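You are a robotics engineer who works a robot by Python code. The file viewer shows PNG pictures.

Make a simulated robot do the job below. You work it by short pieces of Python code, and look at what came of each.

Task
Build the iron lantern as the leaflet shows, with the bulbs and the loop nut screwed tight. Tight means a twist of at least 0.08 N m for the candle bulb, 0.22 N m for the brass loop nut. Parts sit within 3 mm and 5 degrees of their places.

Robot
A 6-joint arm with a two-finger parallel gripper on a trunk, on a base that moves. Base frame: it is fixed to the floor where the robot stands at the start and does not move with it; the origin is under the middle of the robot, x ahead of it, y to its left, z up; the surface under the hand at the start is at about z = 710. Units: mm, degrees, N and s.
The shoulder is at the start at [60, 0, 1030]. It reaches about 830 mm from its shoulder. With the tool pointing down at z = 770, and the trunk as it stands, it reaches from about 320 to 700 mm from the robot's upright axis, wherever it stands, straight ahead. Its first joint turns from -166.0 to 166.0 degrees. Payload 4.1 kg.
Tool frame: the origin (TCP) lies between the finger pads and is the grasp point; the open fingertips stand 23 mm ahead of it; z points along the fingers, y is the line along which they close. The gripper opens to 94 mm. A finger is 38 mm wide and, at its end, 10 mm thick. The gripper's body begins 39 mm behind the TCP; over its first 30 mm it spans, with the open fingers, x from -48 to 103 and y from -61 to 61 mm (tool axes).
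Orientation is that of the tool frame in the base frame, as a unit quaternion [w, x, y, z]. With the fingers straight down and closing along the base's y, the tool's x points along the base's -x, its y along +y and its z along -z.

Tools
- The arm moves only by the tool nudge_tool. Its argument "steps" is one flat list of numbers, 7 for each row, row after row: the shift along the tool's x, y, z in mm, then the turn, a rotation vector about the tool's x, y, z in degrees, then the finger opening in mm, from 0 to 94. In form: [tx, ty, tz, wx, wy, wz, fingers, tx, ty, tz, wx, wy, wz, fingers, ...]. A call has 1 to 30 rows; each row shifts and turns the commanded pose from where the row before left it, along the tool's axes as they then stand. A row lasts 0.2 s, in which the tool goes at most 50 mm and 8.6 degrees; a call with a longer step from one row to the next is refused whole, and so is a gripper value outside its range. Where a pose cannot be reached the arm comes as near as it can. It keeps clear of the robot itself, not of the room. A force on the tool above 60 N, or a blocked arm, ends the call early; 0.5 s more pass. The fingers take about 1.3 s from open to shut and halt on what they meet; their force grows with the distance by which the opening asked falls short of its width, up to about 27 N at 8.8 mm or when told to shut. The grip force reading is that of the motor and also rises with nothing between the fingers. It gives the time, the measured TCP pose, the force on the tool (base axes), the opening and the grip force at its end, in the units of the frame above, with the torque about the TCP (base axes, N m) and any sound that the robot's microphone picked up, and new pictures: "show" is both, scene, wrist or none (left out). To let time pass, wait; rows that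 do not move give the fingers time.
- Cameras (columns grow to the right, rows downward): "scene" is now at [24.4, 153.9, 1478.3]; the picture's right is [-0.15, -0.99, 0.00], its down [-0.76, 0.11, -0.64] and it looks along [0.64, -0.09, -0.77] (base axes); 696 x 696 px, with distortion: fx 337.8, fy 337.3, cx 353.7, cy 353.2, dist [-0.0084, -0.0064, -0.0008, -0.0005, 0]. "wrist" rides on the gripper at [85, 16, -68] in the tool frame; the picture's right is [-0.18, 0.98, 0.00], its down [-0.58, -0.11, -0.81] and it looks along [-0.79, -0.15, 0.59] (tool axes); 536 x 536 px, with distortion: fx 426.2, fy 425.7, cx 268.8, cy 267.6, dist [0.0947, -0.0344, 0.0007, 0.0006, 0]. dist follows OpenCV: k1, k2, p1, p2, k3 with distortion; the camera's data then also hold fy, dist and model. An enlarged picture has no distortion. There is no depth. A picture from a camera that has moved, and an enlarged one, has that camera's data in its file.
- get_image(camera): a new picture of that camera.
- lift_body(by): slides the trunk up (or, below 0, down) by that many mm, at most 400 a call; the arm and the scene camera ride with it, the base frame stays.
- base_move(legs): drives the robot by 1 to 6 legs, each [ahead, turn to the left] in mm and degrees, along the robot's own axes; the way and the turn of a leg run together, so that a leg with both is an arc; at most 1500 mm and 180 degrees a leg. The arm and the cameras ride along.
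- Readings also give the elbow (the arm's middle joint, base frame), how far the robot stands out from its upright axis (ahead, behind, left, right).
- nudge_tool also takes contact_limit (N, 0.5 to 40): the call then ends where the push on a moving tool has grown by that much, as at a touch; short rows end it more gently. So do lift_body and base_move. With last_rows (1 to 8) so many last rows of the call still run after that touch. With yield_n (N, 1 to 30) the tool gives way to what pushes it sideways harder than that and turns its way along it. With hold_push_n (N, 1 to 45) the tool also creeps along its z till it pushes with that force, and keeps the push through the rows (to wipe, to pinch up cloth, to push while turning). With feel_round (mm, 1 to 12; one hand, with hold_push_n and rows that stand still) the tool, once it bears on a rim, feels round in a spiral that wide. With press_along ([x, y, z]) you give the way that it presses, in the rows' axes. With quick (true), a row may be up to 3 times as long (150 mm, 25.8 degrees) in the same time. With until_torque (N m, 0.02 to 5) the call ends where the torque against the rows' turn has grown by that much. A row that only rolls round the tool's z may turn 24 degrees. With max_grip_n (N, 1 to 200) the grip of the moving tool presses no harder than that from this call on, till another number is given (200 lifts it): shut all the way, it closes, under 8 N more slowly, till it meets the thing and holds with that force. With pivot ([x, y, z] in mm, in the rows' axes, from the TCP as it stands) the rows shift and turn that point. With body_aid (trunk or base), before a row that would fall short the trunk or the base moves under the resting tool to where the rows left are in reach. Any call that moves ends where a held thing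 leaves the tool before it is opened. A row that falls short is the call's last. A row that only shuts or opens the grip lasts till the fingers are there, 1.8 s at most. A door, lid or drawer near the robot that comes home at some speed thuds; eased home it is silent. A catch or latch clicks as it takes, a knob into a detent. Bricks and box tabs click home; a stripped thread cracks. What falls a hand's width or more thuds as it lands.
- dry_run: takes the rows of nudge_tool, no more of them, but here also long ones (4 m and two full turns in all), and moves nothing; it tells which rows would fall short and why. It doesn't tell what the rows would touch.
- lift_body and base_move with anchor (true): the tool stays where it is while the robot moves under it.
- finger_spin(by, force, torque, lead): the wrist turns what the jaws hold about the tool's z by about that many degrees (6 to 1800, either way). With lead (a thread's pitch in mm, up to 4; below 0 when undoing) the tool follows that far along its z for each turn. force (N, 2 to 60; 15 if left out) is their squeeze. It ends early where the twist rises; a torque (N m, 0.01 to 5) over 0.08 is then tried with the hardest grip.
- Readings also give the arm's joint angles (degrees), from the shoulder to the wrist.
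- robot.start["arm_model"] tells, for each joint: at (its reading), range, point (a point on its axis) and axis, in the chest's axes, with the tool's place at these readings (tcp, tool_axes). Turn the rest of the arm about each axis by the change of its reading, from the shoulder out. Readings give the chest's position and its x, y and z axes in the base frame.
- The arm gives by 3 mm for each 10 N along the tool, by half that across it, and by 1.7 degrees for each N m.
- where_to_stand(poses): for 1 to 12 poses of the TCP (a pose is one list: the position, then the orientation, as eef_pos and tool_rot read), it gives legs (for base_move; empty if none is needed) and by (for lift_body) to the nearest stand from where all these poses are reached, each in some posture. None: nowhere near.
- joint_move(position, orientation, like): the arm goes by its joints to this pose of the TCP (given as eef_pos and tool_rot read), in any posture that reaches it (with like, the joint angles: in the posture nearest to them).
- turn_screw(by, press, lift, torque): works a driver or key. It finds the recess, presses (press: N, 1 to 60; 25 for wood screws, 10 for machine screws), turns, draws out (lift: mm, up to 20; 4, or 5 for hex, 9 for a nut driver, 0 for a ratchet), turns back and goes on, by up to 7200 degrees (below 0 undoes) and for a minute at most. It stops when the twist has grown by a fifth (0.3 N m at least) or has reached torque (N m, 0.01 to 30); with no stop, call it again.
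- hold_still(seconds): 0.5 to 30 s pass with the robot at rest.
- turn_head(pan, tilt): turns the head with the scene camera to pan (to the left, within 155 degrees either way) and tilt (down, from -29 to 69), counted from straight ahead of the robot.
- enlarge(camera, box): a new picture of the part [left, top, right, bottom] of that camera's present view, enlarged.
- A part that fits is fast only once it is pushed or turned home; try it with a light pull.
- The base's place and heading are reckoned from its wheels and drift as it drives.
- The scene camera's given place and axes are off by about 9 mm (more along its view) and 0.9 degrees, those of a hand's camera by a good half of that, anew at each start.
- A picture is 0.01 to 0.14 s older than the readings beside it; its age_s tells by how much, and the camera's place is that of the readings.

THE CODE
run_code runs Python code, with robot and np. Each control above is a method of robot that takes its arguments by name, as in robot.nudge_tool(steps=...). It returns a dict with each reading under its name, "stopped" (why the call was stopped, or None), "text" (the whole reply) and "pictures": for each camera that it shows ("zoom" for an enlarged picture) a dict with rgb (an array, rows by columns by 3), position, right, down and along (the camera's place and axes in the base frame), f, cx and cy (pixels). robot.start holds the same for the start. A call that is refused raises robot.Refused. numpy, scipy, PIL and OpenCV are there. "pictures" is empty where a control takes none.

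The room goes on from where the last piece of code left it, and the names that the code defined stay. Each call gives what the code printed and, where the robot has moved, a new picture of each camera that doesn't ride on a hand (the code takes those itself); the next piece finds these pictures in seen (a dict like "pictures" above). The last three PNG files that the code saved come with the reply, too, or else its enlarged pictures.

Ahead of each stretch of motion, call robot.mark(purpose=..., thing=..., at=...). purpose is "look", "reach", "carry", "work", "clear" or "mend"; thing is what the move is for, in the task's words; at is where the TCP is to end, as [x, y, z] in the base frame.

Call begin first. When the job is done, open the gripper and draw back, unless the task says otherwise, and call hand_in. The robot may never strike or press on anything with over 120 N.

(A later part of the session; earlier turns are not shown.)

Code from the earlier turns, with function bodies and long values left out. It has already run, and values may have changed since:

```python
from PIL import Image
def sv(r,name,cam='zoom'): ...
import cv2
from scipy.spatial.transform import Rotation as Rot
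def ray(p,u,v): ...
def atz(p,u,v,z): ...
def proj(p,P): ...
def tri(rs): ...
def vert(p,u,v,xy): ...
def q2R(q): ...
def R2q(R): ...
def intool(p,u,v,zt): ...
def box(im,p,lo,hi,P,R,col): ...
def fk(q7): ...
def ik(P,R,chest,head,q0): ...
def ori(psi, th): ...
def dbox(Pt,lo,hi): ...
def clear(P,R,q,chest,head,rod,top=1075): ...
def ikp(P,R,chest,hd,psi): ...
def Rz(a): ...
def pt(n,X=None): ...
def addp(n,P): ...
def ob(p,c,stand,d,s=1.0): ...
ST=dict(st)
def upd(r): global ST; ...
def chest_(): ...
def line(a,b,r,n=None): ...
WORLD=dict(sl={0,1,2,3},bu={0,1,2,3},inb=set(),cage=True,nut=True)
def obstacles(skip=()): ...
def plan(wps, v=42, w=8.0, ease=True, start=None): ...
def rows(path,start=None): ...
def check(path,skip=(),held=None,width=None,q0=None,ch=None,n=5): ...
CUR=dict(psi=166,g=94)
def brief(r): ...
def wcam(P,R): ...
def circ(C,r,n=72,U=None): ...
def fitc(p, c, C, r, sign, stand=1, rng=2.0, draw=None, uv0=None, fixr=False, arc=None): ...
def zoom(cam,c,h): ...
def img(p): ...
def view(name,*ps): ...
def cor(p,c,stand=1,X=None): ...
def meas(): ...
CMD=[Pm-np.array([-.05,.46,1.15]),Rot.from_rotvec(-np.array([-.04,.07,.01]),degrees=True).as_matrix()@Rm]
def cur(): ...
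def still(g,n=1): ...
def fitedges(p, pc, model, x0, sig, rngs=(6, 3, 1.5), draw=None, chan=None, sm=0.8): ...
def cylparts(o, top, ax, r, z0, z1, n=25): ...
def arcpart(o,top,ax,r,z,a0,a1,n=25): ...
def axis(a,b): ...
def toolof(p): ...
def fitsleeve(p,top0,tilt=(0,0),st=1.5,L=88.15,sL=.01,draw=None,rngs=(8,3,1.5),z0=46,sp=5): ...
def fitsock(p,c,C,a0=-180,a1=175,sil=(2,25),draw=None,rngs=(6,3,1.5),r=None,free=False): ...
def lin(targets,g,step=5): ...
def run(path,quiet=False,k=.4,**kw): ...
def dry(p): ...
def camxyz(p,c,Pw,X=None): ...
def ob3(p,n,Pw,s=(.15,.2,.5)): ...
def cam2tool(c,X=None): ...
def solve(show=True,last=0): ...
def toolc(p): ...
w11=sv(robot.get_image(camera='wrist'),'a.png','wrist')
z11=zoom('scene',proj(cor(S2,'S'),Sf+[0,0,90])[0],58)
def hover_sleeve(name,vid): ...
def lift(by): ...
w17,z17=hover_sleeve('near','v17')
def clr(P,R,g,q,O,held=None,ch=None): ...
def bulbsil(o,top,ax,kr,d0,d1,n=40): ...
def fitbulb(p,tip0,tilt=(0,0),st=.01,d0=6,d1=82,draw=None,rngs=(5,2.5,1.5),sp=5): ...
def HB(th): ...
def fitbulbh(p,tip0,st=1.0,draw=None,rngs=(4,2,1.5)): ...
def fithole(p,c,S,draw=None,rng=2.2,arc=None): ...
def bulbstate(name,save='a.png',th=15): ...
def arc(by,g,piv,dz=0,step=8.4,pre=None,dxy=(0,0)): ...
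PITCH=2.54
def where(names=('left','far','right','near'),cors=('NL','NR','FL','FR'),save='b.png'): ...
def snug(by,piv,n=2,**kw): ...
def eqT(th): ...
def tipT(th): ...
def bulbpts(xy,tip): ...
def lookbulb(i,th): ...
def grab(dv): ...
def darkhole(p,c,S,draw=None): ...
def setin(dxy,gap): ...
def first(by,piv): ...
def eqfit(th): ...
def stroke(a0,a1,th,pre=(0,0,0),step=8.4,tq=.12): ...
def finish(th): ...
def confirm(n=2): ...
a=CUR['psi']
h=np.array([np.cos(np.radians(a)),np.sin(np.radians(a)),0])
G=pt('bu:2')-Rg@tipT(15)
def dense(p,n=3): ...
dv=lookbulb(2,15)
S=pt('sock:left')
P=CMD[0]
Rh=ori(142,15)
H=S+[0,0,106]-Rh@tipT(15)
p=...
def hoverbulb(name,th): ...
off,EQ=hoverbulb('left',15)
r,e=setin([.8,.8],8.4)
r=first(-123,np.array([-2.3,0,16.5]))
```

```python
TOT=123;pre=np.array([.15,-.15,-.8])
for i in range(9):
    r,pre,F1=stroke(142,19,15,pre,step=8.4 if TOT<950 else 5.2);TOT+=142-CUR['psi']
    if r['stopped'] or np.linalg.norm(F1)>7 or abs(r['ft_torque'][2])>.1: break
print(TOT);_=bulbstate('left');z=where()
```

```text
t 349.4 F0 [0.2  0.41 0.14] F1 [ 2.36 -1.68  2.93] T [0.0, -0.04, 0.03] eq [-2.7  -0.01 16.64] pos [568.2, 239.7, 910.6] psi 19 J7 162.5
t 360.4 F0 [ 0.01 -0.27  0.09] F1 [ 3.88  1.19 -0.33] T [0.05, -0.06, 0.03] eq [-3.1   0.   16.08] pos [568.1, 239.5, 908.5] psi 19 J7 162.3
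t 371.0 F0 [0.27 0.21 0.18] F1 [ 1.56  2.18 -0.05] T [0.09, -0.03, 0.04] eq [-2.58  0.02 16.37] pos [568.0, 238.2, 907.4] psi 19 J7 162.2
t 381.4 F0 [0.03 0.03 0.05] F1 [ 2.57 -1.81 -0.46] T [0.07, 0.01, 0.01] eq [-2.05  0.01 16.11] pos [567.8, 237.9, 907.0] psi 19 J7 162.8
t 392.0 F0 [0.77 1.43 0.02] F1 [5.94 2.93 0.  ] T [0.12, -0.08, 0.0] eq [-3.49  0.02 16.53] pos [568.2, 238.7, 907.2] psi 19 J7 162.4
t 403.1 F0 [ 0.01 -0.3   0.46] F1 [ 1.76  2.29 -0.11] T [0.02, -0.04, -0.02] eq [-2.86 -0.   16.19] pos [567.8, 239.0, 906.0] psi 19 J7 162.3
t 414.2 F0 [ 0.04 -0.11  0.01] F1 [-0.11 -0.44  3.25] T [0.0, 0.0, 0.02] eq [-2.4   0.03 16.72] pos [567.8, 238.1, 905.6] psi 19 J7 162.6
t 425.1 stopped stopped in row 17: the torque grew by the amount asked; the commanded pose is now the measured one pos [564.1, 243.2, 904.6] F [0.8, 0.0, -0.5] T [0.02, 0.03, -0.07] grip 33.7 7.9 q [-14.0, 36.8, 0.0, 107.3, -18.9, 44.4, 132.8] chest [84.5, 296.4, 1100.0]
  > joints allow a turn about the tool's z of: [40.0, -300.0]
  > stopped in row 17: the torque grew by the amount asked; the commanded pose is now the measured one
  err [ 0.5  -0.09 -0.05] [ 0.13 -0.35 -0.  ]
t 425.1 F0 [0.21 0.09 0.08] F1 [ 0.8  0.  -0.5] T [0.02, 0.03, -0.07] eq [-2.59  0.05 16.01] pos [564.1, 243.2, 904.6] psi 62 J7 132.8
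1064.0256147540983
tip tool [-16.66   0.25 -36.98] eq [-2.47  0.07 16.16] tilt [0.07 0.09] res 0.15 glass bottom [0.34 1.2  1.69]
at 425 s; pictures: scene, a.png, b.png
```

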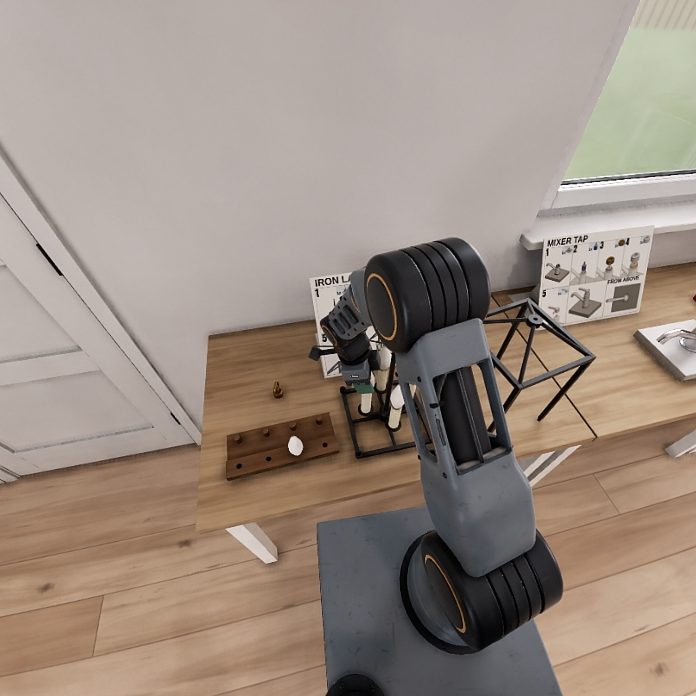

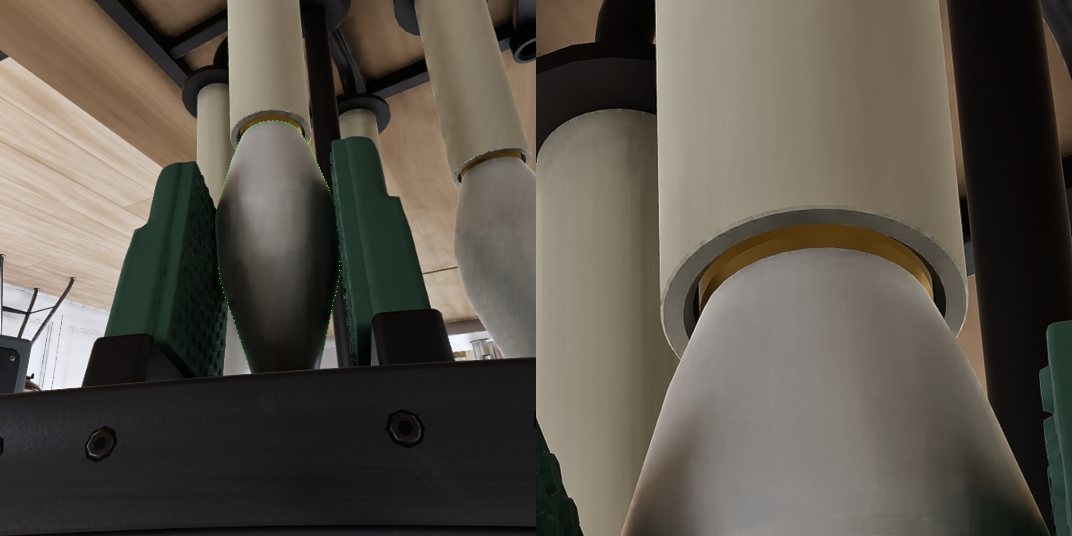

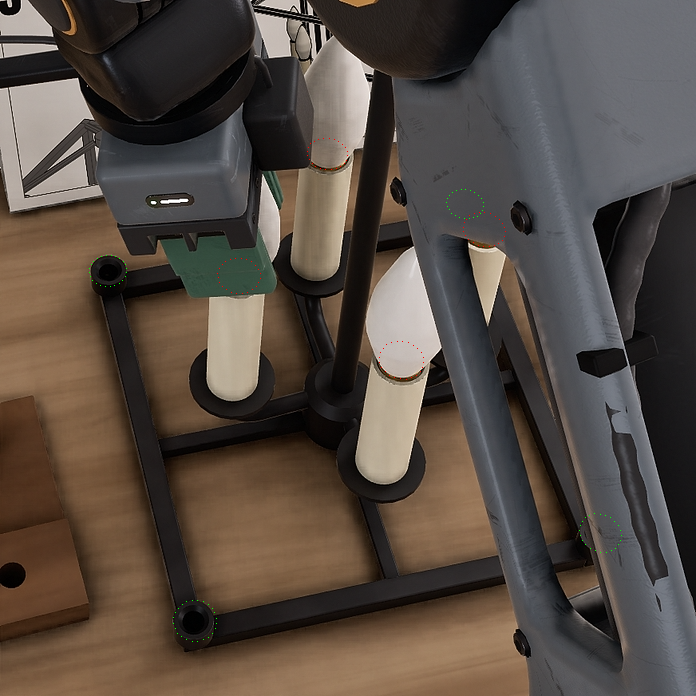

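```python
r=finish(15);tw=confirm(1)
WORLD['inb']={'near','far','left'};ch,hd=chest_();O=obstacles(('sock:right',))
for th in (15,18,21):
  for hz in (85,93,106):
    out=[]
    for psi in (190,195,200,240,250,255,260,270,280):
        R=ori(psi,th);P=pt('sock:right')+[0,0,hz]-R@tipT(th);q,e=ikp(P,R,ch,hd,psi)
        m=clr(P,R,43,q,O);k=min(m,key=m.get);out.append(f'{psi}:{k[0]}-{k[1]} {m[k]:.0f} ({q[5]:.0f})')
    print(th,hz,' | '.join(out))
for th in (15,18):
  for psi in (100,120,140,160,260,280):
    R=ori(psi,th);print(th,psi,ikp(pt('bu:1')-R@tipT(th),R,ch,hd,psi)[0].round())
```

```text
snug -6 T [-0.03, 0.02, 0.12] F [0.35, -0.88, 0.59] g 33.7 7.9 rot err [ 0.06 -0.36  0.36]
snug -3 T [0.01, -0.01, -0.01] F [0.29, -0.36, 0.47] g 33.7 8.0 rot err [-0.04 -0.23  0.25]
snug -3 T [0.01, 0.01, 0.11] F [-0.05, -0.45, 0.31] g 33.7 8.1 rot err [ 0.09 -0.22  0.4 ]
snug -3 T [-0.02, -0.05, 0.13] F [1.84, -1.33, 0.59] g 33.7 7.9 rot err [ 0.03 -0.18  0.24]
twist [0.15]
15 85 190:body-rod 6 (19) | 195:body-rod 9 (21) | 200:fing-rod 12 (22) | 240:cam-cage 14 (36) | 250:cam-cage 9 (40) | 255:cam-cage 8 (41) | 260:cam-cage 8 (43) | 270:cam-cage 7 (46) | 280:cam-cage -0 (48)
15 93 190:body-rod 6 (20) | 195:body-rod 9 (22) | 200:fing-rod 12 (23) | 240:cam-cage 8 (37) | 250:cam-cage 2 (40) | 255:cam-cage 1 (42) | 260:cam-cage -0 (44) | 270:cam-cage -1 (46) | 280:cam-cage -2 (49)
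15 106 190:body-rod 6 (22) | 195:body-rod 9 (23) | 200:fing-rod 12 (25) | 240:cam-cage 6 (39) | 250:cam-cage -3 (42) | 255:cam-cage -6 (44) | 260:cam-cage -8 (45) | 270:cam-cage -8 (48) | 280:cam-cage -8 (51)
18 85 190:body-rod 9 (17) | 195:fing-rod 12 (19) | 200:fing-rod 12 (21) | 240:cam-cage 18 (37) | 250:cam-cage 15 (41) | 255:cam-cage 13 (43) | 260:cam-cage 13 (45) | 270:cam-cage 12 (48) | 280:cam-cage -0 (51)
18 93 190:body-rod 9 (18) | 195:fing-rod 12 (20) | 200:fing-rod 12 (22) | 240:cam-cage 11 (38) | 250:cam-cage 7 (42) | 255:cam-cage 6 (44) | 260:cam-cage 5 (46) | 270:cam-cage 4 (49) | 280:cam-cage -0 (52)
18 106 190:body-rod 9 (20) | 195:fing-rod 12 (22) | 200:fing-rod 12 (24) | 240:cam-cage 3 (40) | 250:cam-cage -5 (44) | 255:cam-cage -6 (45) | 260:cam-cage -7 (47) | 270:cam-cage -8 (50) | 280:cam-cage -8 (53)
21 85 190:body-rod 11 (16) | 195:fing-rod 12 (18) | 200:fing-rod 12 (21) | 240:cam-cage 25 (39) | 250:cam-cage 21 (43) | 255:cam-cage 20 (45) | 260:cam-cage 19 (47) | 270:wrist-cage 18 (50) | 280:cam-cage -0 (54)
21 93 190:body-rod 11 (17) | 195:fing-rod 12 (19) | 200:fing-rod 11 (21) | 240:cam-cage 17 (39) | 250:cam-cage 14 (44) | 255:cam-cage 12 (46) | 260:cam-cage 11 (48) | 270:cam-cage 11 (51) | 280:cam-cage -0 (54)
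21 106 190:body-rod 11 (18) | 195:fing-rod 12 (20) | 200:fing-rod 12 (23) | 240:cam-cage 6 (41) | 250:cam-cage 2 (45) | 255:cam-cage 0 (47) | 260:cam-cage -1 (49) | 270:cam-cage -1 (53) | 280:cam-cage -3 (56)
15 100 [-42.  56.   0. 103. -30.  29. 136.]
15 120 [-43.  54.   0. 108. -41.  23. 128.]
15 140 [-42.  53.   0. 112. -56.  17. 122.]
15 160 [-41.  52.   0. 115. -76.  11. 122.]
15 260 [ -29.   53.    0.  112.   58.   16. -122.]
15 280 [ -28.   54.    0.  108.   43.   22. -127.]
18 100 [-44.  56.   0. 102. -34.  32. 140.]
18 120 [-44.  55.   0. 107. -47.  25. 134.]
18 140 [-43.  53.   0. 112. -65.  19. 132.]
18 160 [-42.  52.   0. 116. -92.  13. 138.]
18 260 [ -28.   53.    0.  113.   68.   18. -133.]
18 280 [ -27.   55.    0.  108.   49.   24. -133.]
at 431 s; pictures: scene
```

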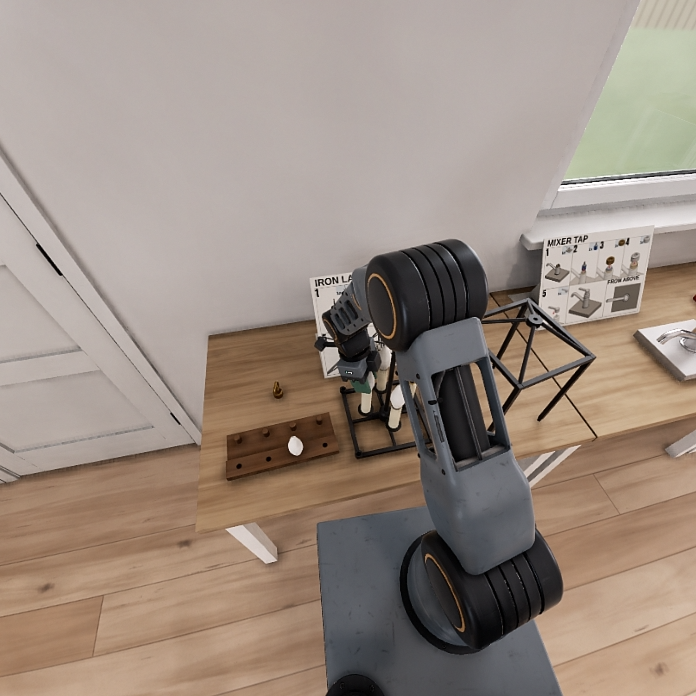

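```python
print(ST['text'])
sc=robot.get_image(camera='scene')['pictures']['scene'];P,R=meas()
z=zoom('scene',proj(cor(sc,'S'),P+R@[70,10,-70])[0],58);ims=[]
for zz,(P,R) in ((z,meas()),(z17,toolof(w17)),(z11,toolof(w11))):
    im=img(zz);pc=cor(zz,'S');box(im,pc,[60,-2,-100],[104,33,-50],P,R,(255,0,0));box(im,pc,[-27,-48,-96],[27,48,-39],P,R,(0,255,0))
    u=proj(pc,P+R@[75,16,-75])[0];x0=int(np.clip(u[0]-130,0,436));y0=int(np.clip(u[1]-130,0,436));ims.append(cv2.resize(im[y0:y0+260,x0:x0+260],None,fx=2,fy=2))
Image.fromarray(np.hstack(ims)).save('a.png')
```

```text
t: 430.5
eef_pos: [565.3, 242.3, 903.8]
tool_rot: [0.053, 0.909, 0.397, -0.118]
wrist_force: [2.6, -1.8, 0.0]
mean force: [2.49, -1.3, -0.13]
ft_torque: [-0.02, 0.0, 0.15]
grip_width: 33.7
gripper_force: 8.3
joint angles: [-13.1, 38.2, 0.0, 104.6, -15.0, 48.1, 143.2]
elbow: [361.4, 280.0, 1319.9]
trunk travel left (down, up): [-529.0, 61.0]
robot x, y, heading: [83.1, 298.9, -13.9]
stands out: [572.0, 261.0, 276.0, 268.0]
chest position: [84.7, 296.4, 1099.9]
chest axes: [[0.971, -0.239, -0.0002], [0.239, 0.971, 0.0], [0.0002, 0.0, 1.0]]
head pan, tilt: [-8.5, 50.0]
at 431 s; pictures: a.png
```

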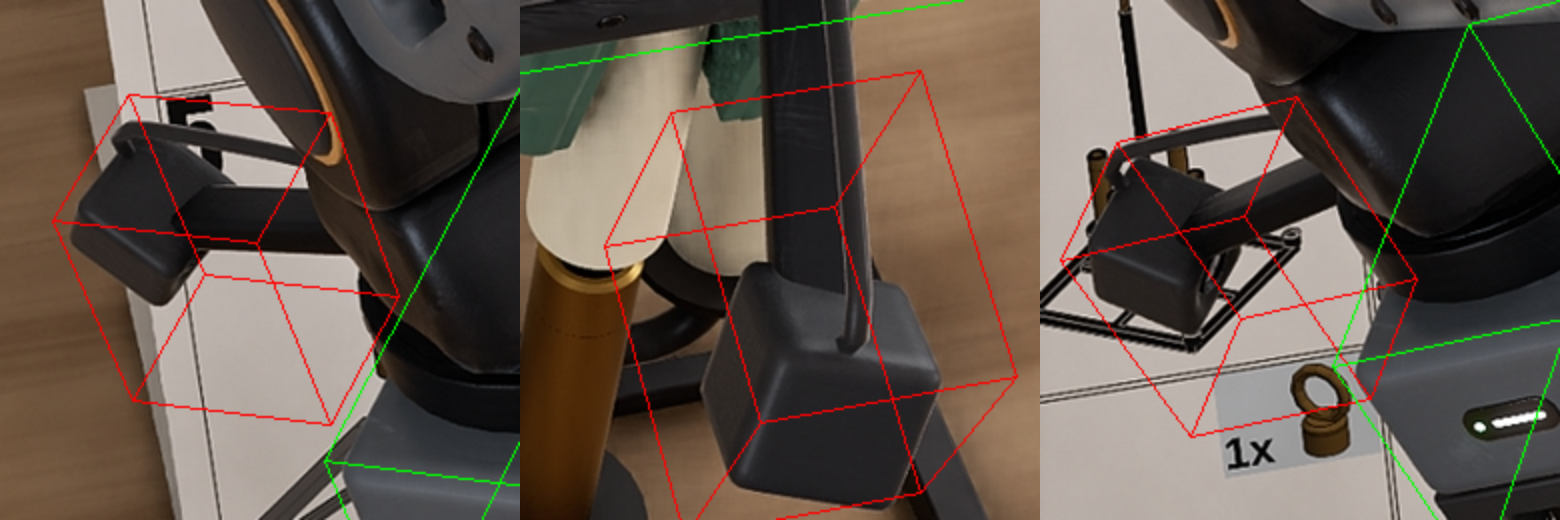

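```python
_clr1=clr
def clr(P,R,g,q,O,held=None,ch=None):
    out=_clr1(P,R,g,q,O,held,ch)
    for n,o in O.items():
        T=(o[:,:3]-P)@R;out[('cam',n)]=min(out[('cam',n)],float((dbox(T,[80,2,-84],[113,35,-62])-o[:,3]).min()),float((dbox(T,[25,-5,-112],[80,25,-75])-o[:,3]).min()))
    return out
LOG=[]
def upd(r):
    global ST
    ST=dict(r);LOG.append(r['text'])
    for l in r['text'].split('\n'):
        if any(s in l.lower() for s in ('sound','heard','click','crack','thud','micro')): print('!!',l)
    return r
for th in (21,23,25):
  for hz in (85,93,104):
    out=[]
    for psi in (186,190,225,235,245,255,262,268):
        R=ori(psi,th);P=pt('sock:right')+[0,0,hz]-R@tipT(th);q,e=ikp(P,R,ch,hd,psi)
        m=clr(P,R,43,q,O);k=min(m,key=m.get);out.append(f'{psi}:{k[0]}-{k[1]} {m[k]:.0f} ({q[4]:.0f},{q[5]:.0f})')
    print(th,hz,' | '.join(out))
```

```text
21 85 186:body-rod 8 (54,14) | 190:body-rod 11 (53,16) | 225:fing-rod 22 (41,32) | 235:cam-cage 22 (37,37) | 245:cam-cage 13 (33,41) | 255:cam-cage 8 (29,45) | 262:cam-cage 7 (27,48) | 268:cam-cage 6 (24,50)
21 93 186:body-rod 8 (50,15) | 190:body-rod 11 (50,17) | 225:fing-rod 22 (40,33) | 235:cam-cage 19 (36,37) | 245:cam-cage 9 (32,42) | 255:cam-cage 3 (29,46) | 262:cam-cage 1 (26,48) | 268:cam-cage -0 (24,51)
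21 104 186:body-rod 8 (46,16) | 190:body-rod 11 (46,18) | 225:fing-rod 22 (38,34) | 235:cam-cage 11 (35,39) | 245:cam-cage 5 (32,43) | 255:cam-cage 2 (28,47) | 262:cam-cage 1 (26,50) | 268:cam-cage 0 (24,52)
23 85 186:body-rod 10 (65,14) | 190:fing-rod 13 (63,16) | 225:fing-rod 22 (45,33) | 235:cam-cage 22 (40,37) | 245:cam-cage 14 (35,42) | 255:cam-cage 10 (31,46) | 262:cam-cage 9 (28,49) | 268:cam-cage 9 (26,51)
23 93 186:body-rod 10 (61,14) | 190:fing-rod 13 (60,16) | 225:fing-rod 22 (44,34) | 235:cam-cage 18 (39,38) | 245:cam-cage 9 (35,43) | 255:cam-cage 4 (31,47) | 262:cam-cage 2 (28,50) | 268:cam-cage 2 (26,52)
23 104 186:body-rod 10 (56,15) | 190:fing-rod 13 (55,17) | 225:fing-rod 22 (42,35) | 235:cam-cage 14 (38,39) | 245:cam-cage 6 (34,44) | 255:cam-cage -1 (30,48) | 262:cam-cage -3 (27,51) | 268:cam-cage -4 (25,53)
25 85 186:body-rod 12 (77,14) | 190:fing-rod 13 (73,16) | 225:fing-rod 22 (48,34) | 235:cam-cage 23 (43,39) | 245:cam-cage 16 (38,43) | 255:wrist-cage 13 (33,48) | 262:wrist-cage 10 (30,51) | 268:wrist-cage 9 (27,53)
25 93 186:body-rod 12 (72,14) | 190:fing-rod 13 (69,16) | 225:fing-rod 22 (47,34) | 235:cam-cage 18 (42,39) | 245:cam-cage 10 (37,44) | 255:cam-cage 6 (33,49) | 262:cam-cage 5 (30,51) | 268:cam-cage 5 (27,54)
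25 104 186:body-rod 12 (66,15) | 190:fing-rod 13 (64,17) | 225:fing-rod 22 (45,35) | 235:cam-cage 14 (41,40) | 245:cam-cage 4 (36,45) | 255:cam-cage -3 (32,50) | 262:cam-cage -5 (29,53) | 268:cam-cage -5 (27,55)
at 431 s; pictures: none, as the robot has not moved
```

```python
assert confirm(1)>.09
P=CMD[0].copy();a=CUR['psi'];h=np.array([np.cos(np.radians(a)),np.sin(np.radians(a)),0])
robot.mark(purpose='clear',thing='third candle bulb',at=list(P+30*h+[0,0,62]))
r=run(still(46),quiet=True,k=.6);print(r['grip_width'],r['ft_torque'])
Rg=ori(245,25);G=pt('bu:1')-Rg@tipT(25)
p=plan([(P+30*h+[0,0,62],a+4,15,48),([570,350,965],125,8,50),([540,410,915],205,5,52),(G+[0,0,80],242,21,52),(G+[0,0,8],245,25,50)],w=8.3)
q=check(dense(p,2),n=4);print(len(p))
if len(p)<=30: dry(p)
```

```text
twist [0.17]
46.6 [-0.02, 0.02, 0.02]
rows 58 ikerr 0.0 qmin [ -32.   25.  100.  -15.   15. -157.] qmax [-13.  52. 123. 106.  57. 143.] maxstep [ 1.  4.  2. 16.  3. 20.]
[(('fing', 'inb:left'), (6, 0)), (('fing', 'bu:1'), (8, 57)), (('body', 'bu:1'), (10, 57)), (('body', 'inb:left'), (12, 0))]
29
at 432 s; pictures: scene
```

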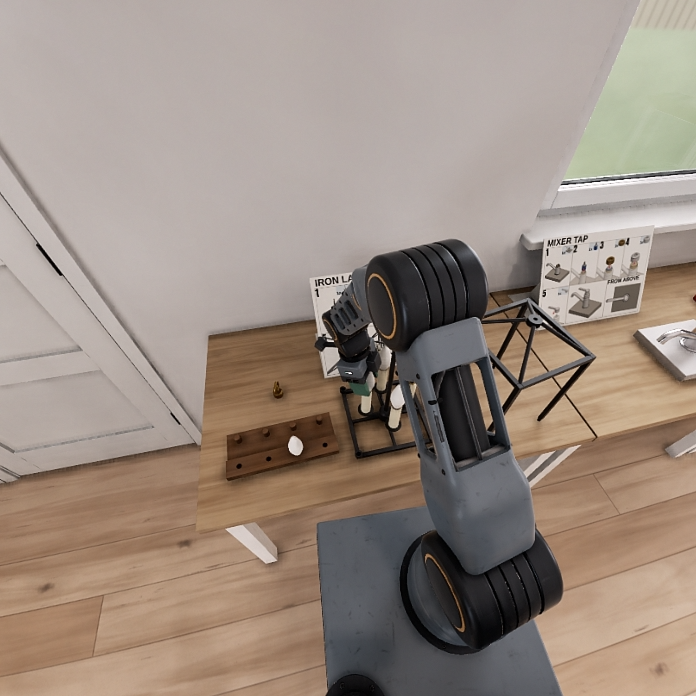

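```python
Rg=ori(105,25);G=pt('bu:1')-Rg@tipT(25)
p=plan([(P+30*h+[0,0,62],a+2,15,48),([565,360,945],75,19,50),(G+[0,0,90],102,24,52),(G+[0,0,8],105,25,50)],v=36)
q=check(dense(p,2),n=4);dry(p)
robot.mark(purpose='reach',thing='fourth candle bulb',at=list(G))
r=run(p);dv=lookbulb(1,25)
S=pt('sock:right');Rh=ori(235,25);H=S+[0,0,105]-Rh@tipT(25);P=CMD[0]+dv
def carry4(P,**k): return plan([(P+[0,0,20],105,25,0),(P+[0,0,55],107,24,0),([500,380,945],145,13,0),([470,280,1020],190,12,0),([478,175,1032],218,20,0),([520,115,1005],224,24,0),(H+[-1,0,36],226,25,0),(H,235,25,0)],v=36,**k)
p=carry4(P,start=(P,CMD[1]));check(p,skip=('bu:1',),held=HB(25),width=34,n=8)
```

```text
rows 26 ikerr 0.0 qmin [-46.  33. 100. -42.  37. 135.] qmax [-13.  57. 107. -13.  58. 145.] maxstep [2. 3. 1. 2. 3. 2.]
[(('fing', 'inb:left'), (5, 1)), (('fing', 'bu:1'), (8, 25)), (('body', 'inb:left'), (10, 0)), (('body', 'bu:1'), (10, 25))]
t 435.0 stopped None pos [530.3, 444.3, 777.5] F [-0.1, -0.7, 0.2] T [0.01, -0.02, 0.03] grip 49.5 0.0 q [-46.3, 56.7, 0.0, 102.2, -42.5, 36.8, 145.5] chest [84.5, 296.5, 1099.9]
  > joints allow a turn about the tool's z of: [20.0, -310.0]
  err [ 0.89 -0.33 -0.43] [ 0.09 -0.27 -0.13]
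(array([533.34, 437.09, 812.07,   0.  ,   0.  ]), 0.19, 92) [531.75 435.88 812.6 ] shift [ 0.67  2.34 -7.62]
rows 23 ikerr 0.0 qmin [ -47.   -1.  102.  -41.   26. -121.] qmax [ 20.  56. 137.  41.  44. 144.] maxstep [ 7.  7.  6.  7.  4. 19.]
[(('held', 'sock:right'), (0, 22)), (('cam', 'cage'), (12, 21)), (('fing', 'rod'), (23, 20)), (('held', 'inb:near'), (30, 16)), (('bump', 'rod'), (30, 20)), (('fing', 'inb:near'), (31, 22)), (('wrist', 'cage'), (32, 22)), (('held', 'rod'), (34, 21))]
at 435 s; pictures: scene, a.png
```

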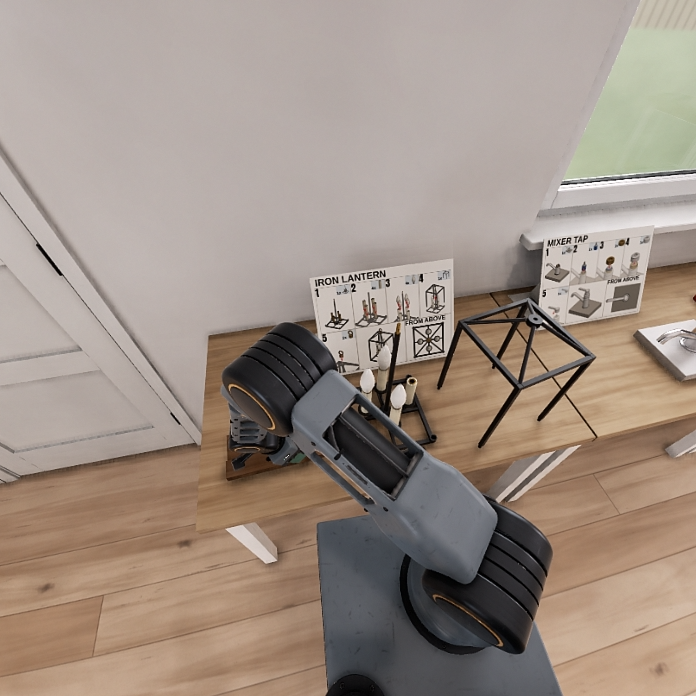

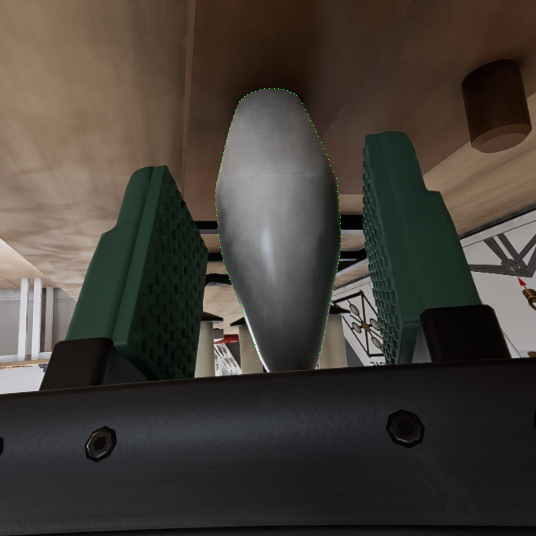

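```python
r=grab(dv-.6*CMD[1][:,0]*[1,1,0]);WORLD['bu']=set()
Rh=ori(232,25);H=S+[0,0,106]-Rh@tipT(25);P=CMD[0]
p=plan([(P+[0,0,20],105,25,0),(P+[0,0,55],107,24,0),([500,380,945],145,13,0),([470,280,1015],190,12,0),([478,175,1025],217,20,0),([520,115,1003],222,24,0),(H+[-1,0,36],224,25,0),(H,232,25,0)],v=33)
check(dense(p,2),held=HB(25),width=34,n=5);dry(p)
robot.mark(purpose='carry',thing='fourth candle bulb',at=list(H-[0,0,14]))
r=run(p);off,EQ=hoverbulb('right',25)
sc=robot.get_image(camera='scene')['pictures']['scene'];z=zoom('scene',proj(cor(sc,'S'),S+[-20,-40,50])[0],64);Image.fromarray(img(z)).save('b.png')
```

```text
t 437.6 stopped None pos [530.6, 446.7, 771.8] F [-0.7, 0.1, 0.2] T [-0.04, 0.0, -0.01] grip 33.5 7.7 q [-46.5, 58.2, 0.0, 101.1, -42.8, 36.7, 146.1] chest [84.5, 296.5, 1099.9]
  > mean force: [0.12, -0.09, 0.18]
  > joints allow a turn about the tool's z of: [20.0, -310.0]
  err [0.03 0.39 1.66] [ 0.04 -0.18 -0.15]
rows 46 ikerr 0.0 qmin [ -47.   -0.  102.  -42.   26. -119.] qmax [ 20.  57. 138.  42.  42. 145.] maxstep [ 4.  3.  3.  4.  2. 10.]
[(('held', 'sock:right'), (1, 45)), (('cam', 'cage'), (14, 43)), (('fing', 'rod'), (23, 41)), (('held', 'inb:near'), (24, 33)), (('bump', 'rod'), (30, 41))]
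t 442.7 stopped None pos [536.0, 113.4, 922.0] F [-0.1, 0.1, 0.1] T [-0.02, -0.01, 0.01] grip 33.5 8.4 q [19.4, 32.8, 0.0, 113.4, 41.5, 39.7, -119.4] chest [84.4, 296.5, 1099.9]
  > joints allow a turn about the tool's z of: [290.0, -50.0]
  err [-0.31 -1.39  0.01] [0.29 0.04 0.44]
eq [-2.79  0.06 15.1 ] (array([541.56, 122.83, 858.66]), np.float64(6.278596702802168)) off seen [ 1.03 -1.38  7.78] model [ 0.7  -0.47  7.78]
at 443 s; pictures: scene, a.png, b.png
```

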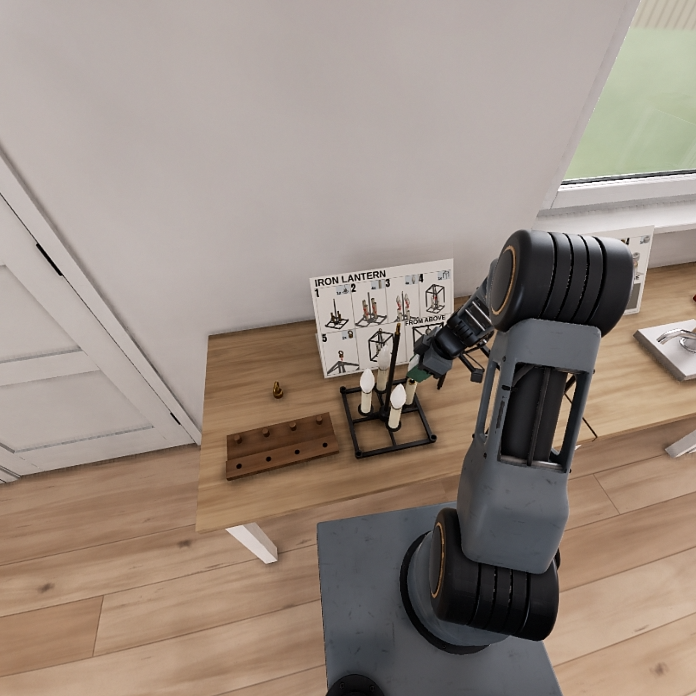

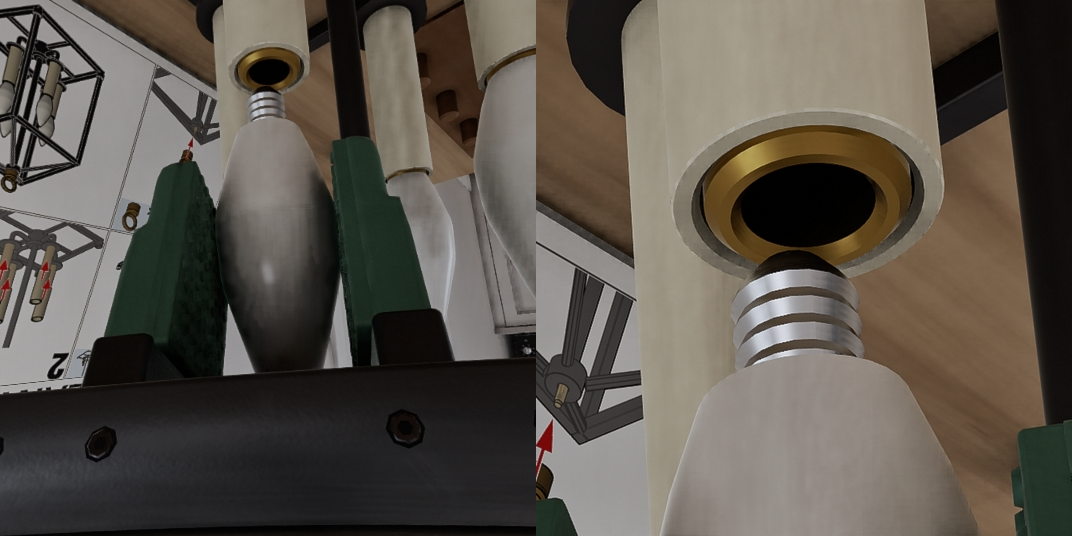

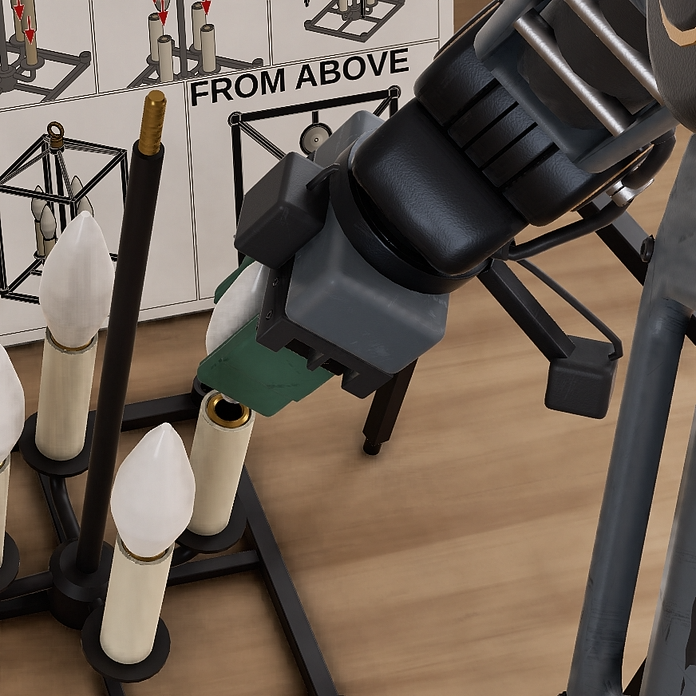

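```python
EQ=np.array([-2.8,0,15.1]);z0=meas()[0][2]
p=arc(11,0,EQ,dz=-5,dxy=(-1.0,1.3),step=4.5);e=p[-1];p+=[(e[0]-[0,0,z],e[1],0,e[3]) for z in np.arange(1.5,12.5,1.5)]
check(p[:9],skip=('sock:right',),width=34,n=3)
r=run(p,contact_limit=3,k=.3);print('down',z0-meas()[0][2])
assert r['stopped'] and abs(z0-meas()[0][2]-12.3)<3
robot.mark(purpose='work',thing='fourth candle bulb',at=list(CMD[0]-[0,0,8]))
check(arc(188-CUR['psi'],43,EQ),skip=('sock:right',),n=3)
r=first(188-CUR['psi'],EQ)
_=bulbstate('right',th=25)
```

```text
rows 9 ikerr 0.0 qmin [  19.   33.  110.   37.   40. -126.] qmax [  19.   36.  113.   41.   44. -121.] maxstep [0. 1. 1. 1. 1. 2.]
[(('cam', 'cage'), (7, 3)), (('wrist', 'cage'), (23, 8)), (('fing', 'rod'), (27, 0))]
t 445.4 stopped stopped in row 11: the force on the tool changed by as much as was asked; the commanded pose now lies on the row's line, as far along as the tool got pos [538.7, 113.9, 908.8] F [0.0, -0.2, -1.0] T [0.0, 0.03, 0.03] grip 33.5 8.0 q [19.1, 36.3, 0.0, 109.8, 37.7, 43.6, -126.0] chest [84.5, 296.4, 1099.9]
  > joints allow a turn about the tool's z of: [290.0, -40.0]
  > stopped in row 11: the force on the tool changed by as much as was asked; the commanded pose now lies on the row's line, as far along as the tool got
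  err [ 2.06 -0.72 -0.02] [ 0.14  0.18 -0.09]
down 13.200000000000045
rows 8 ikerr 0.0 qmin [  15.   28.  112.   40.   16. -124.] qmax [  19.   35.  126.   71.   41. -105.] maxstep [1. 1. 2. 5. 4. 3.]
[(('fing', 'rod'), (11, 5)), (('body', 'rod'), (14, 7)), (('cam', 'cage'), (16, 0))]
t 447.8 stopped None pos [532.7, 120.4, 908.3] F [0.9, 0.2, 4.0] T [0.03, -0.03, 0.03] grip 33.5 8.0 q [14.6, 28.4, 0.0, 125.7, 70.4, 15.5, -103.7] chest [84.4, 296.5, 1099.9]
  > mean force: [1.39, 0.36, 3.25]
  > joints allow a turn about the tool's z of: [280.0, -70.0]
  err [ 0.28 -0.69  0.68] [-0.19  0.06 -0.05]
t 448.7 stopped None pos [532.8, 120.4, 908.3] F [0.0, -0.1, -2.5] T [-0.01, 0.06, -0.03] grip 33.5 7.8 q [14.6, 28.3, 0.0, 125.7, 69.5, 15.6, -102.9] chest [84.6, 296.4, 1099.9]
  > mean force: [0.14, 0.14, -2.65]
  > joints allow a turn about the tool's z of: [270.0, -70.0]
  err [ 0.12 -0.61 -1.36] [-0.21  0.16  0.18]
tip tool [-26.05  -0.03 -34.95] eq [-2.63 -0.05 14.82] tilt [-0.39 -0.08] res 0.18 glass bottom [-0.25  0.44  8.66]
at 449 s; pictures: scene, a.png
```

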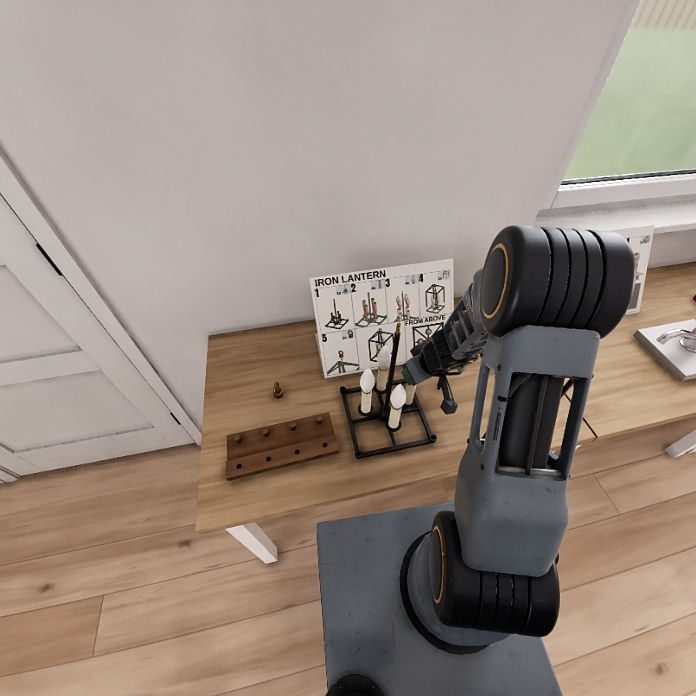

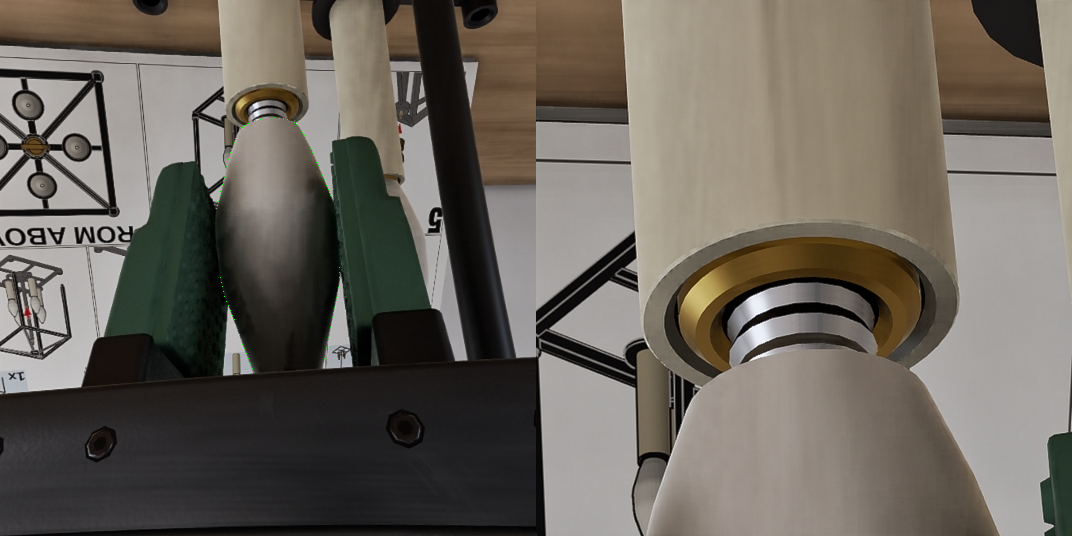

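```python
TOT=55;pre=np.array([0,0,-.8])
for i in range(8):
    a0=247+8*TOT/1080
    r,pre,F1=stroke(a0,187,25,pre);TOT+=a0-CUR['psi']
    if r['stopped'] or np.linalg.norm(F1)>7 or abs(r['ft_torque'][2])>.1: break
print(TOT);_=bulbstate('right',th=25);z=where()
```

```text
t 455.7 F0 [-0.44  0.08  0.17] F1 [-2.44  1.22  0.3 ] T [-0.01, 0.06, 0.03] eq [-2.78  0.16 15.05] pos [532.2, 120.6, 907.4] psi 187 J7 -103.2
t 463.1 F0 [-0.3   0.    0.09] F1 [-1.96  1.41  0.04] T [-0.01, 0.06, 0.03] eq [-2.52  0.16 15.11] pos [531.2, 120.4, 907.9] psi 187 J7 -104.1
t 470.4 F0 [-0.32  0.1   0.11] F1 [-2.89  1.29 -0.03] T [0.0, 0.03, -0.01] eq [-1.64  0.18 15.04] pos [532.1, 121.5, 907.3] psi 187 J7 -104.0
t 478.0 F0 [-0.26 -0.24  0.08] F1 [-1.62  4.49  0.32] T [-0.02, 0.02, 0.04] eq [-2.08  0.14 15.12] pos [532.8, 121.8, 906.7] psi 187 J7 -104.8
t 485.7 F0 [-0.75  0.54  0.21] F1 [-0.81  4.91  0.38] T [0.0, 0.04, 0.03] eq [-2.4  0.2 15.3] pos [532.1, 120.3, 907.3] psi 187 J7 -105.7
t 493.5 F0 [-0.29  0.    0.08] F1 [-1.53  3.88  0.03] T [-0.01, 0.04, 0.05] eq [-2.8   0.12 15.05] pos [530.3, 120.8, 906.0] psi 187 J7 -104.6
t 500.9 F0 [ 0.28 -0.05  0.28] F1 [-0.65  4.16  0.6 ] T [-0.03, -0.02, 0.04] eq [-2.31  0.11 15.24] pos [532.1, 121.0, 905.6] psi 187 J7 -104.6
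t 509.0 F0 [-0.1   0.09  0.23] F1 [-0.96  4.61 -0.26] T [-0.05, 0.0, 0.07] eq [-2.78  0.13 15.69] pos [531.9, 119.8, 905.4] psi 187 J7 -105.2
550.9755458698002
tip tool [-26.57   0.14 -33.73] eq [-3.2   0.04 16.07] tilt [-0.11 -0.06] res 0.2 glass bottom [-1.46 -0.55  3.51]
at 509 s; pictures: scene, a.png, b.png
```

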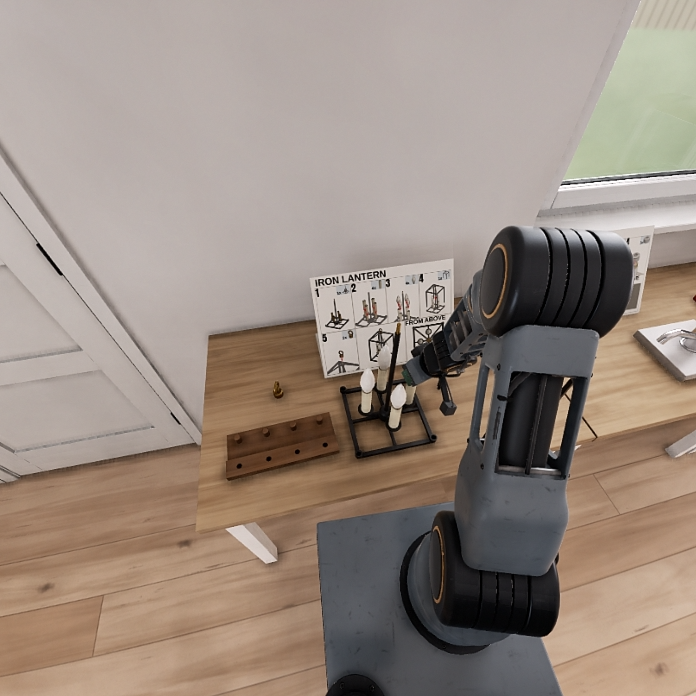

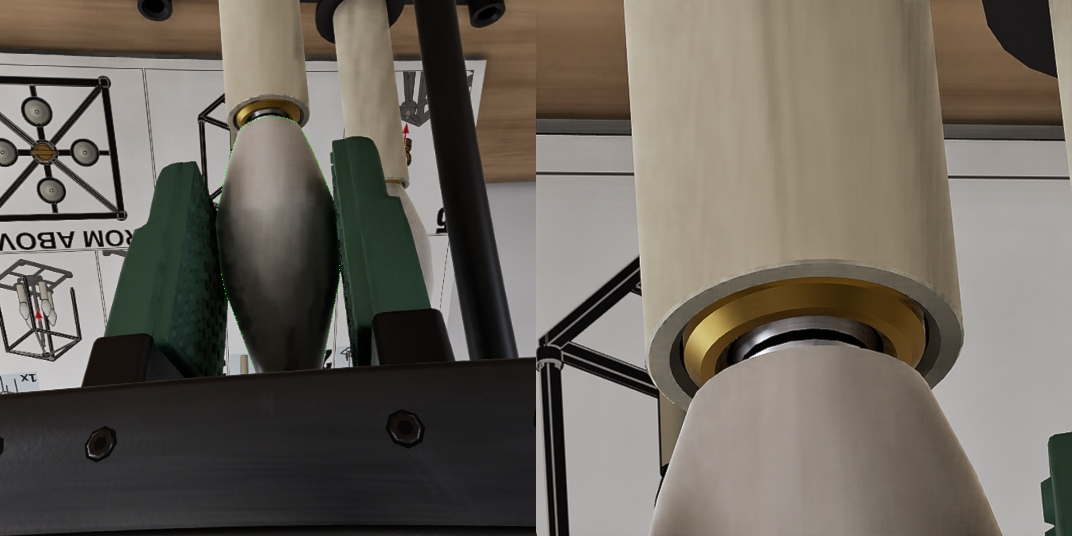

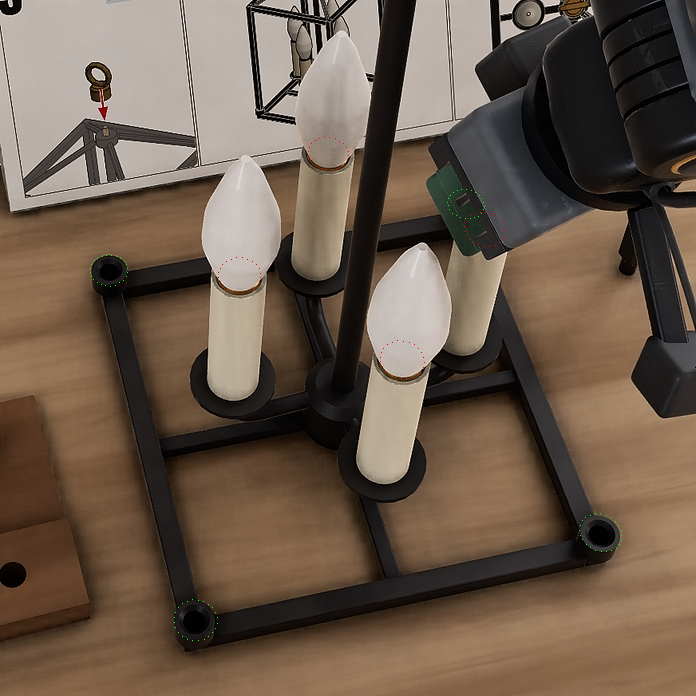

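```python
def stroke(a0,a1,th,pre=(0,0,0),step=8.4,tq=.12,ff=np.zeros(2)):
    r=run(still(43),quiet=True,k=0)
    p=arc(a0-CUR['psi'],43,eqT(th),dz=pre[2],dxy=pre[:2],step=8.3)
    dr=Rot.from_matrix(ori(a0,th)@p[-1][1].T).as_rotvec();n=len(p)
    p=[(a,Rot.from_rotvec(dr*(i+1)/n).as_matrix()@b,c,d) for i,(a,b,c,d) in enumerate(p)]
    e=p[-1];p+=[e]+[(e[0],e[1],0,e[3])]*4
    r=run(p,quiet=True,k=.25,max_grip_n=10);F0=np.array(r.get('mean force',r['wrist_force']))
    assert not r['stopped'] and 31<r['grip_width']<36,r['text']
    eq=eqfit(th);piv=eqT(th)+[np.clip(.6*(eq[0]-eqT(th)[0]),-1.2,1.2),0,0];vis=CMD[1]@np.clip((eq-eqT(th))*[1,0,1],-1.5,1.5)
    p=arc(a1-a0,0,piv,dz=PITCH*(a1-a0)/360,step=step,dxy=ff);p+=[p[-1]]*2
    r=run(p,quiet=True,k=.15,until_torque=tq);F1=np.array(r.get('mean force',r['wrist_force']))
    print('t',r['t'],'F0',F0,'F1',F1,'T',r['ft_torque'],'eq',eq,'pos',r['eef_pos'],'psi',round(CUR['psi']))
    return r,np.r_[.11*(F0+F1)[:2]-ff,.2*F1[2]]+.25*vis,F1
pre[:2]*=.3
for i in range(10):
    a0=min(247+8*TOT/1080,255)
    r,pre,F1=stroke(a0,187,25,pre,step=8.4 if TOT<990 else 4.5,ff=np.array([-.15,.45]));TOT+=a0-CUR['psi']
    if r['stopped'] or np.linalg.norm(F1)>7 or abs(r['ft_torque'][2])>.11: break
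print(TOT);_=bulbstate('right',th=25);z=where()
```

```text
t 517.0 F0 [ 0.05 -0.07  0.13] F1 [-3.03  1.78  2.3 ] T [0.0, -0.01, 0.02] eq [-2.95  0.07 15.26] pos [532.0, 120.4, 904.9] psi 187
t 525.2 F0 [ 0.24 -0.14  0.27] F1 [-0.89  0.45 -0.25] T [-0.02, 0.04, -0.03] eq [-3.02  0.07 15.06] pos [532.8, 122.0, 904.5] psi 187
t 534.3 F0 [ 0.03 -0.18  0.09] F1 [-1.02  0.22  0.02] T [0.01, 0.02, 0.0] eq [-2.49  0.1  14.94] pos [532.5, 121.1, 904.9] psi 187
t 542.3 F0 [ 0.03 -0.11  0.05] F1 [-0.21  0.55 -0.08] T [0.05, -0.05, -0.03] eq [-2.97  0.01 15.68] pos [530.8, 122.0, 903.3] psi 187
t 550.6 F0 [ 0.28 -0.06  0.3 ] F1 [-0.22  0.25  0.24] T [-0.04, 0.01, 0.01] eq [-3.    0.08 14.93] pos [532.0, 121.5, 902.7] psi 187
t 558.4 F0 [ 0.11 -0.02  0.11] F1 [-0.92 -2.29  0.25] T [0.01, 0.03, -0.01] eq [-2.79  0.02 15.78] pos [531.4, 121.4, 904.0] psi 187
t 566.0 F0 [-0.02  0.02  0.16] F1 [-0.33 -0.33  0.22] T [0.02, -0.02, -0.03] eq [-2.62  0.02 15.56] pos [531.0, 121.3, 902.8] psi 187
t 574.9 stopped stopped in row 15: the torque grew by the amount asked; the commanded pose is now the measured one pos [531.3, 120.4, 902.8] F [-0.4, -0.9, 0.0] T [0.03, 0.04, -0.14] grip 33.4 7.9 q [15.5, 29.8, 0.0, 124.9, 70.4, 17.4, -108.5] chest [84.5, 296.4, 1099.9]
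  > joints allow a turn about the tool's z of: [280.0, -60.0]
  > stopped in row 15: the torque grew by the amount asked; the commanded pose is now the measured one
  err [-1.05  0.93  0.75] [ 0.06 -0.11  0.03]
t 574.9 F0 [0.51 0.29 0.11] F1 [-0.4 -0.9  0. ] T [0.03, 0.04, -0.14] eq [-1.96  0.02 15.43] pos [531.3, 120.4, 902.8] psi 192
1071.6384471121219
tip tool [-26.8   -0.09 -33.65] eq [-2.83 -0.05 15.84] tilt [-0.77 -0.07] res 0.13 glass bottom [-1.51 -0.25  1.66]
at 575 s; pictures: scene, a.png, b.png
```

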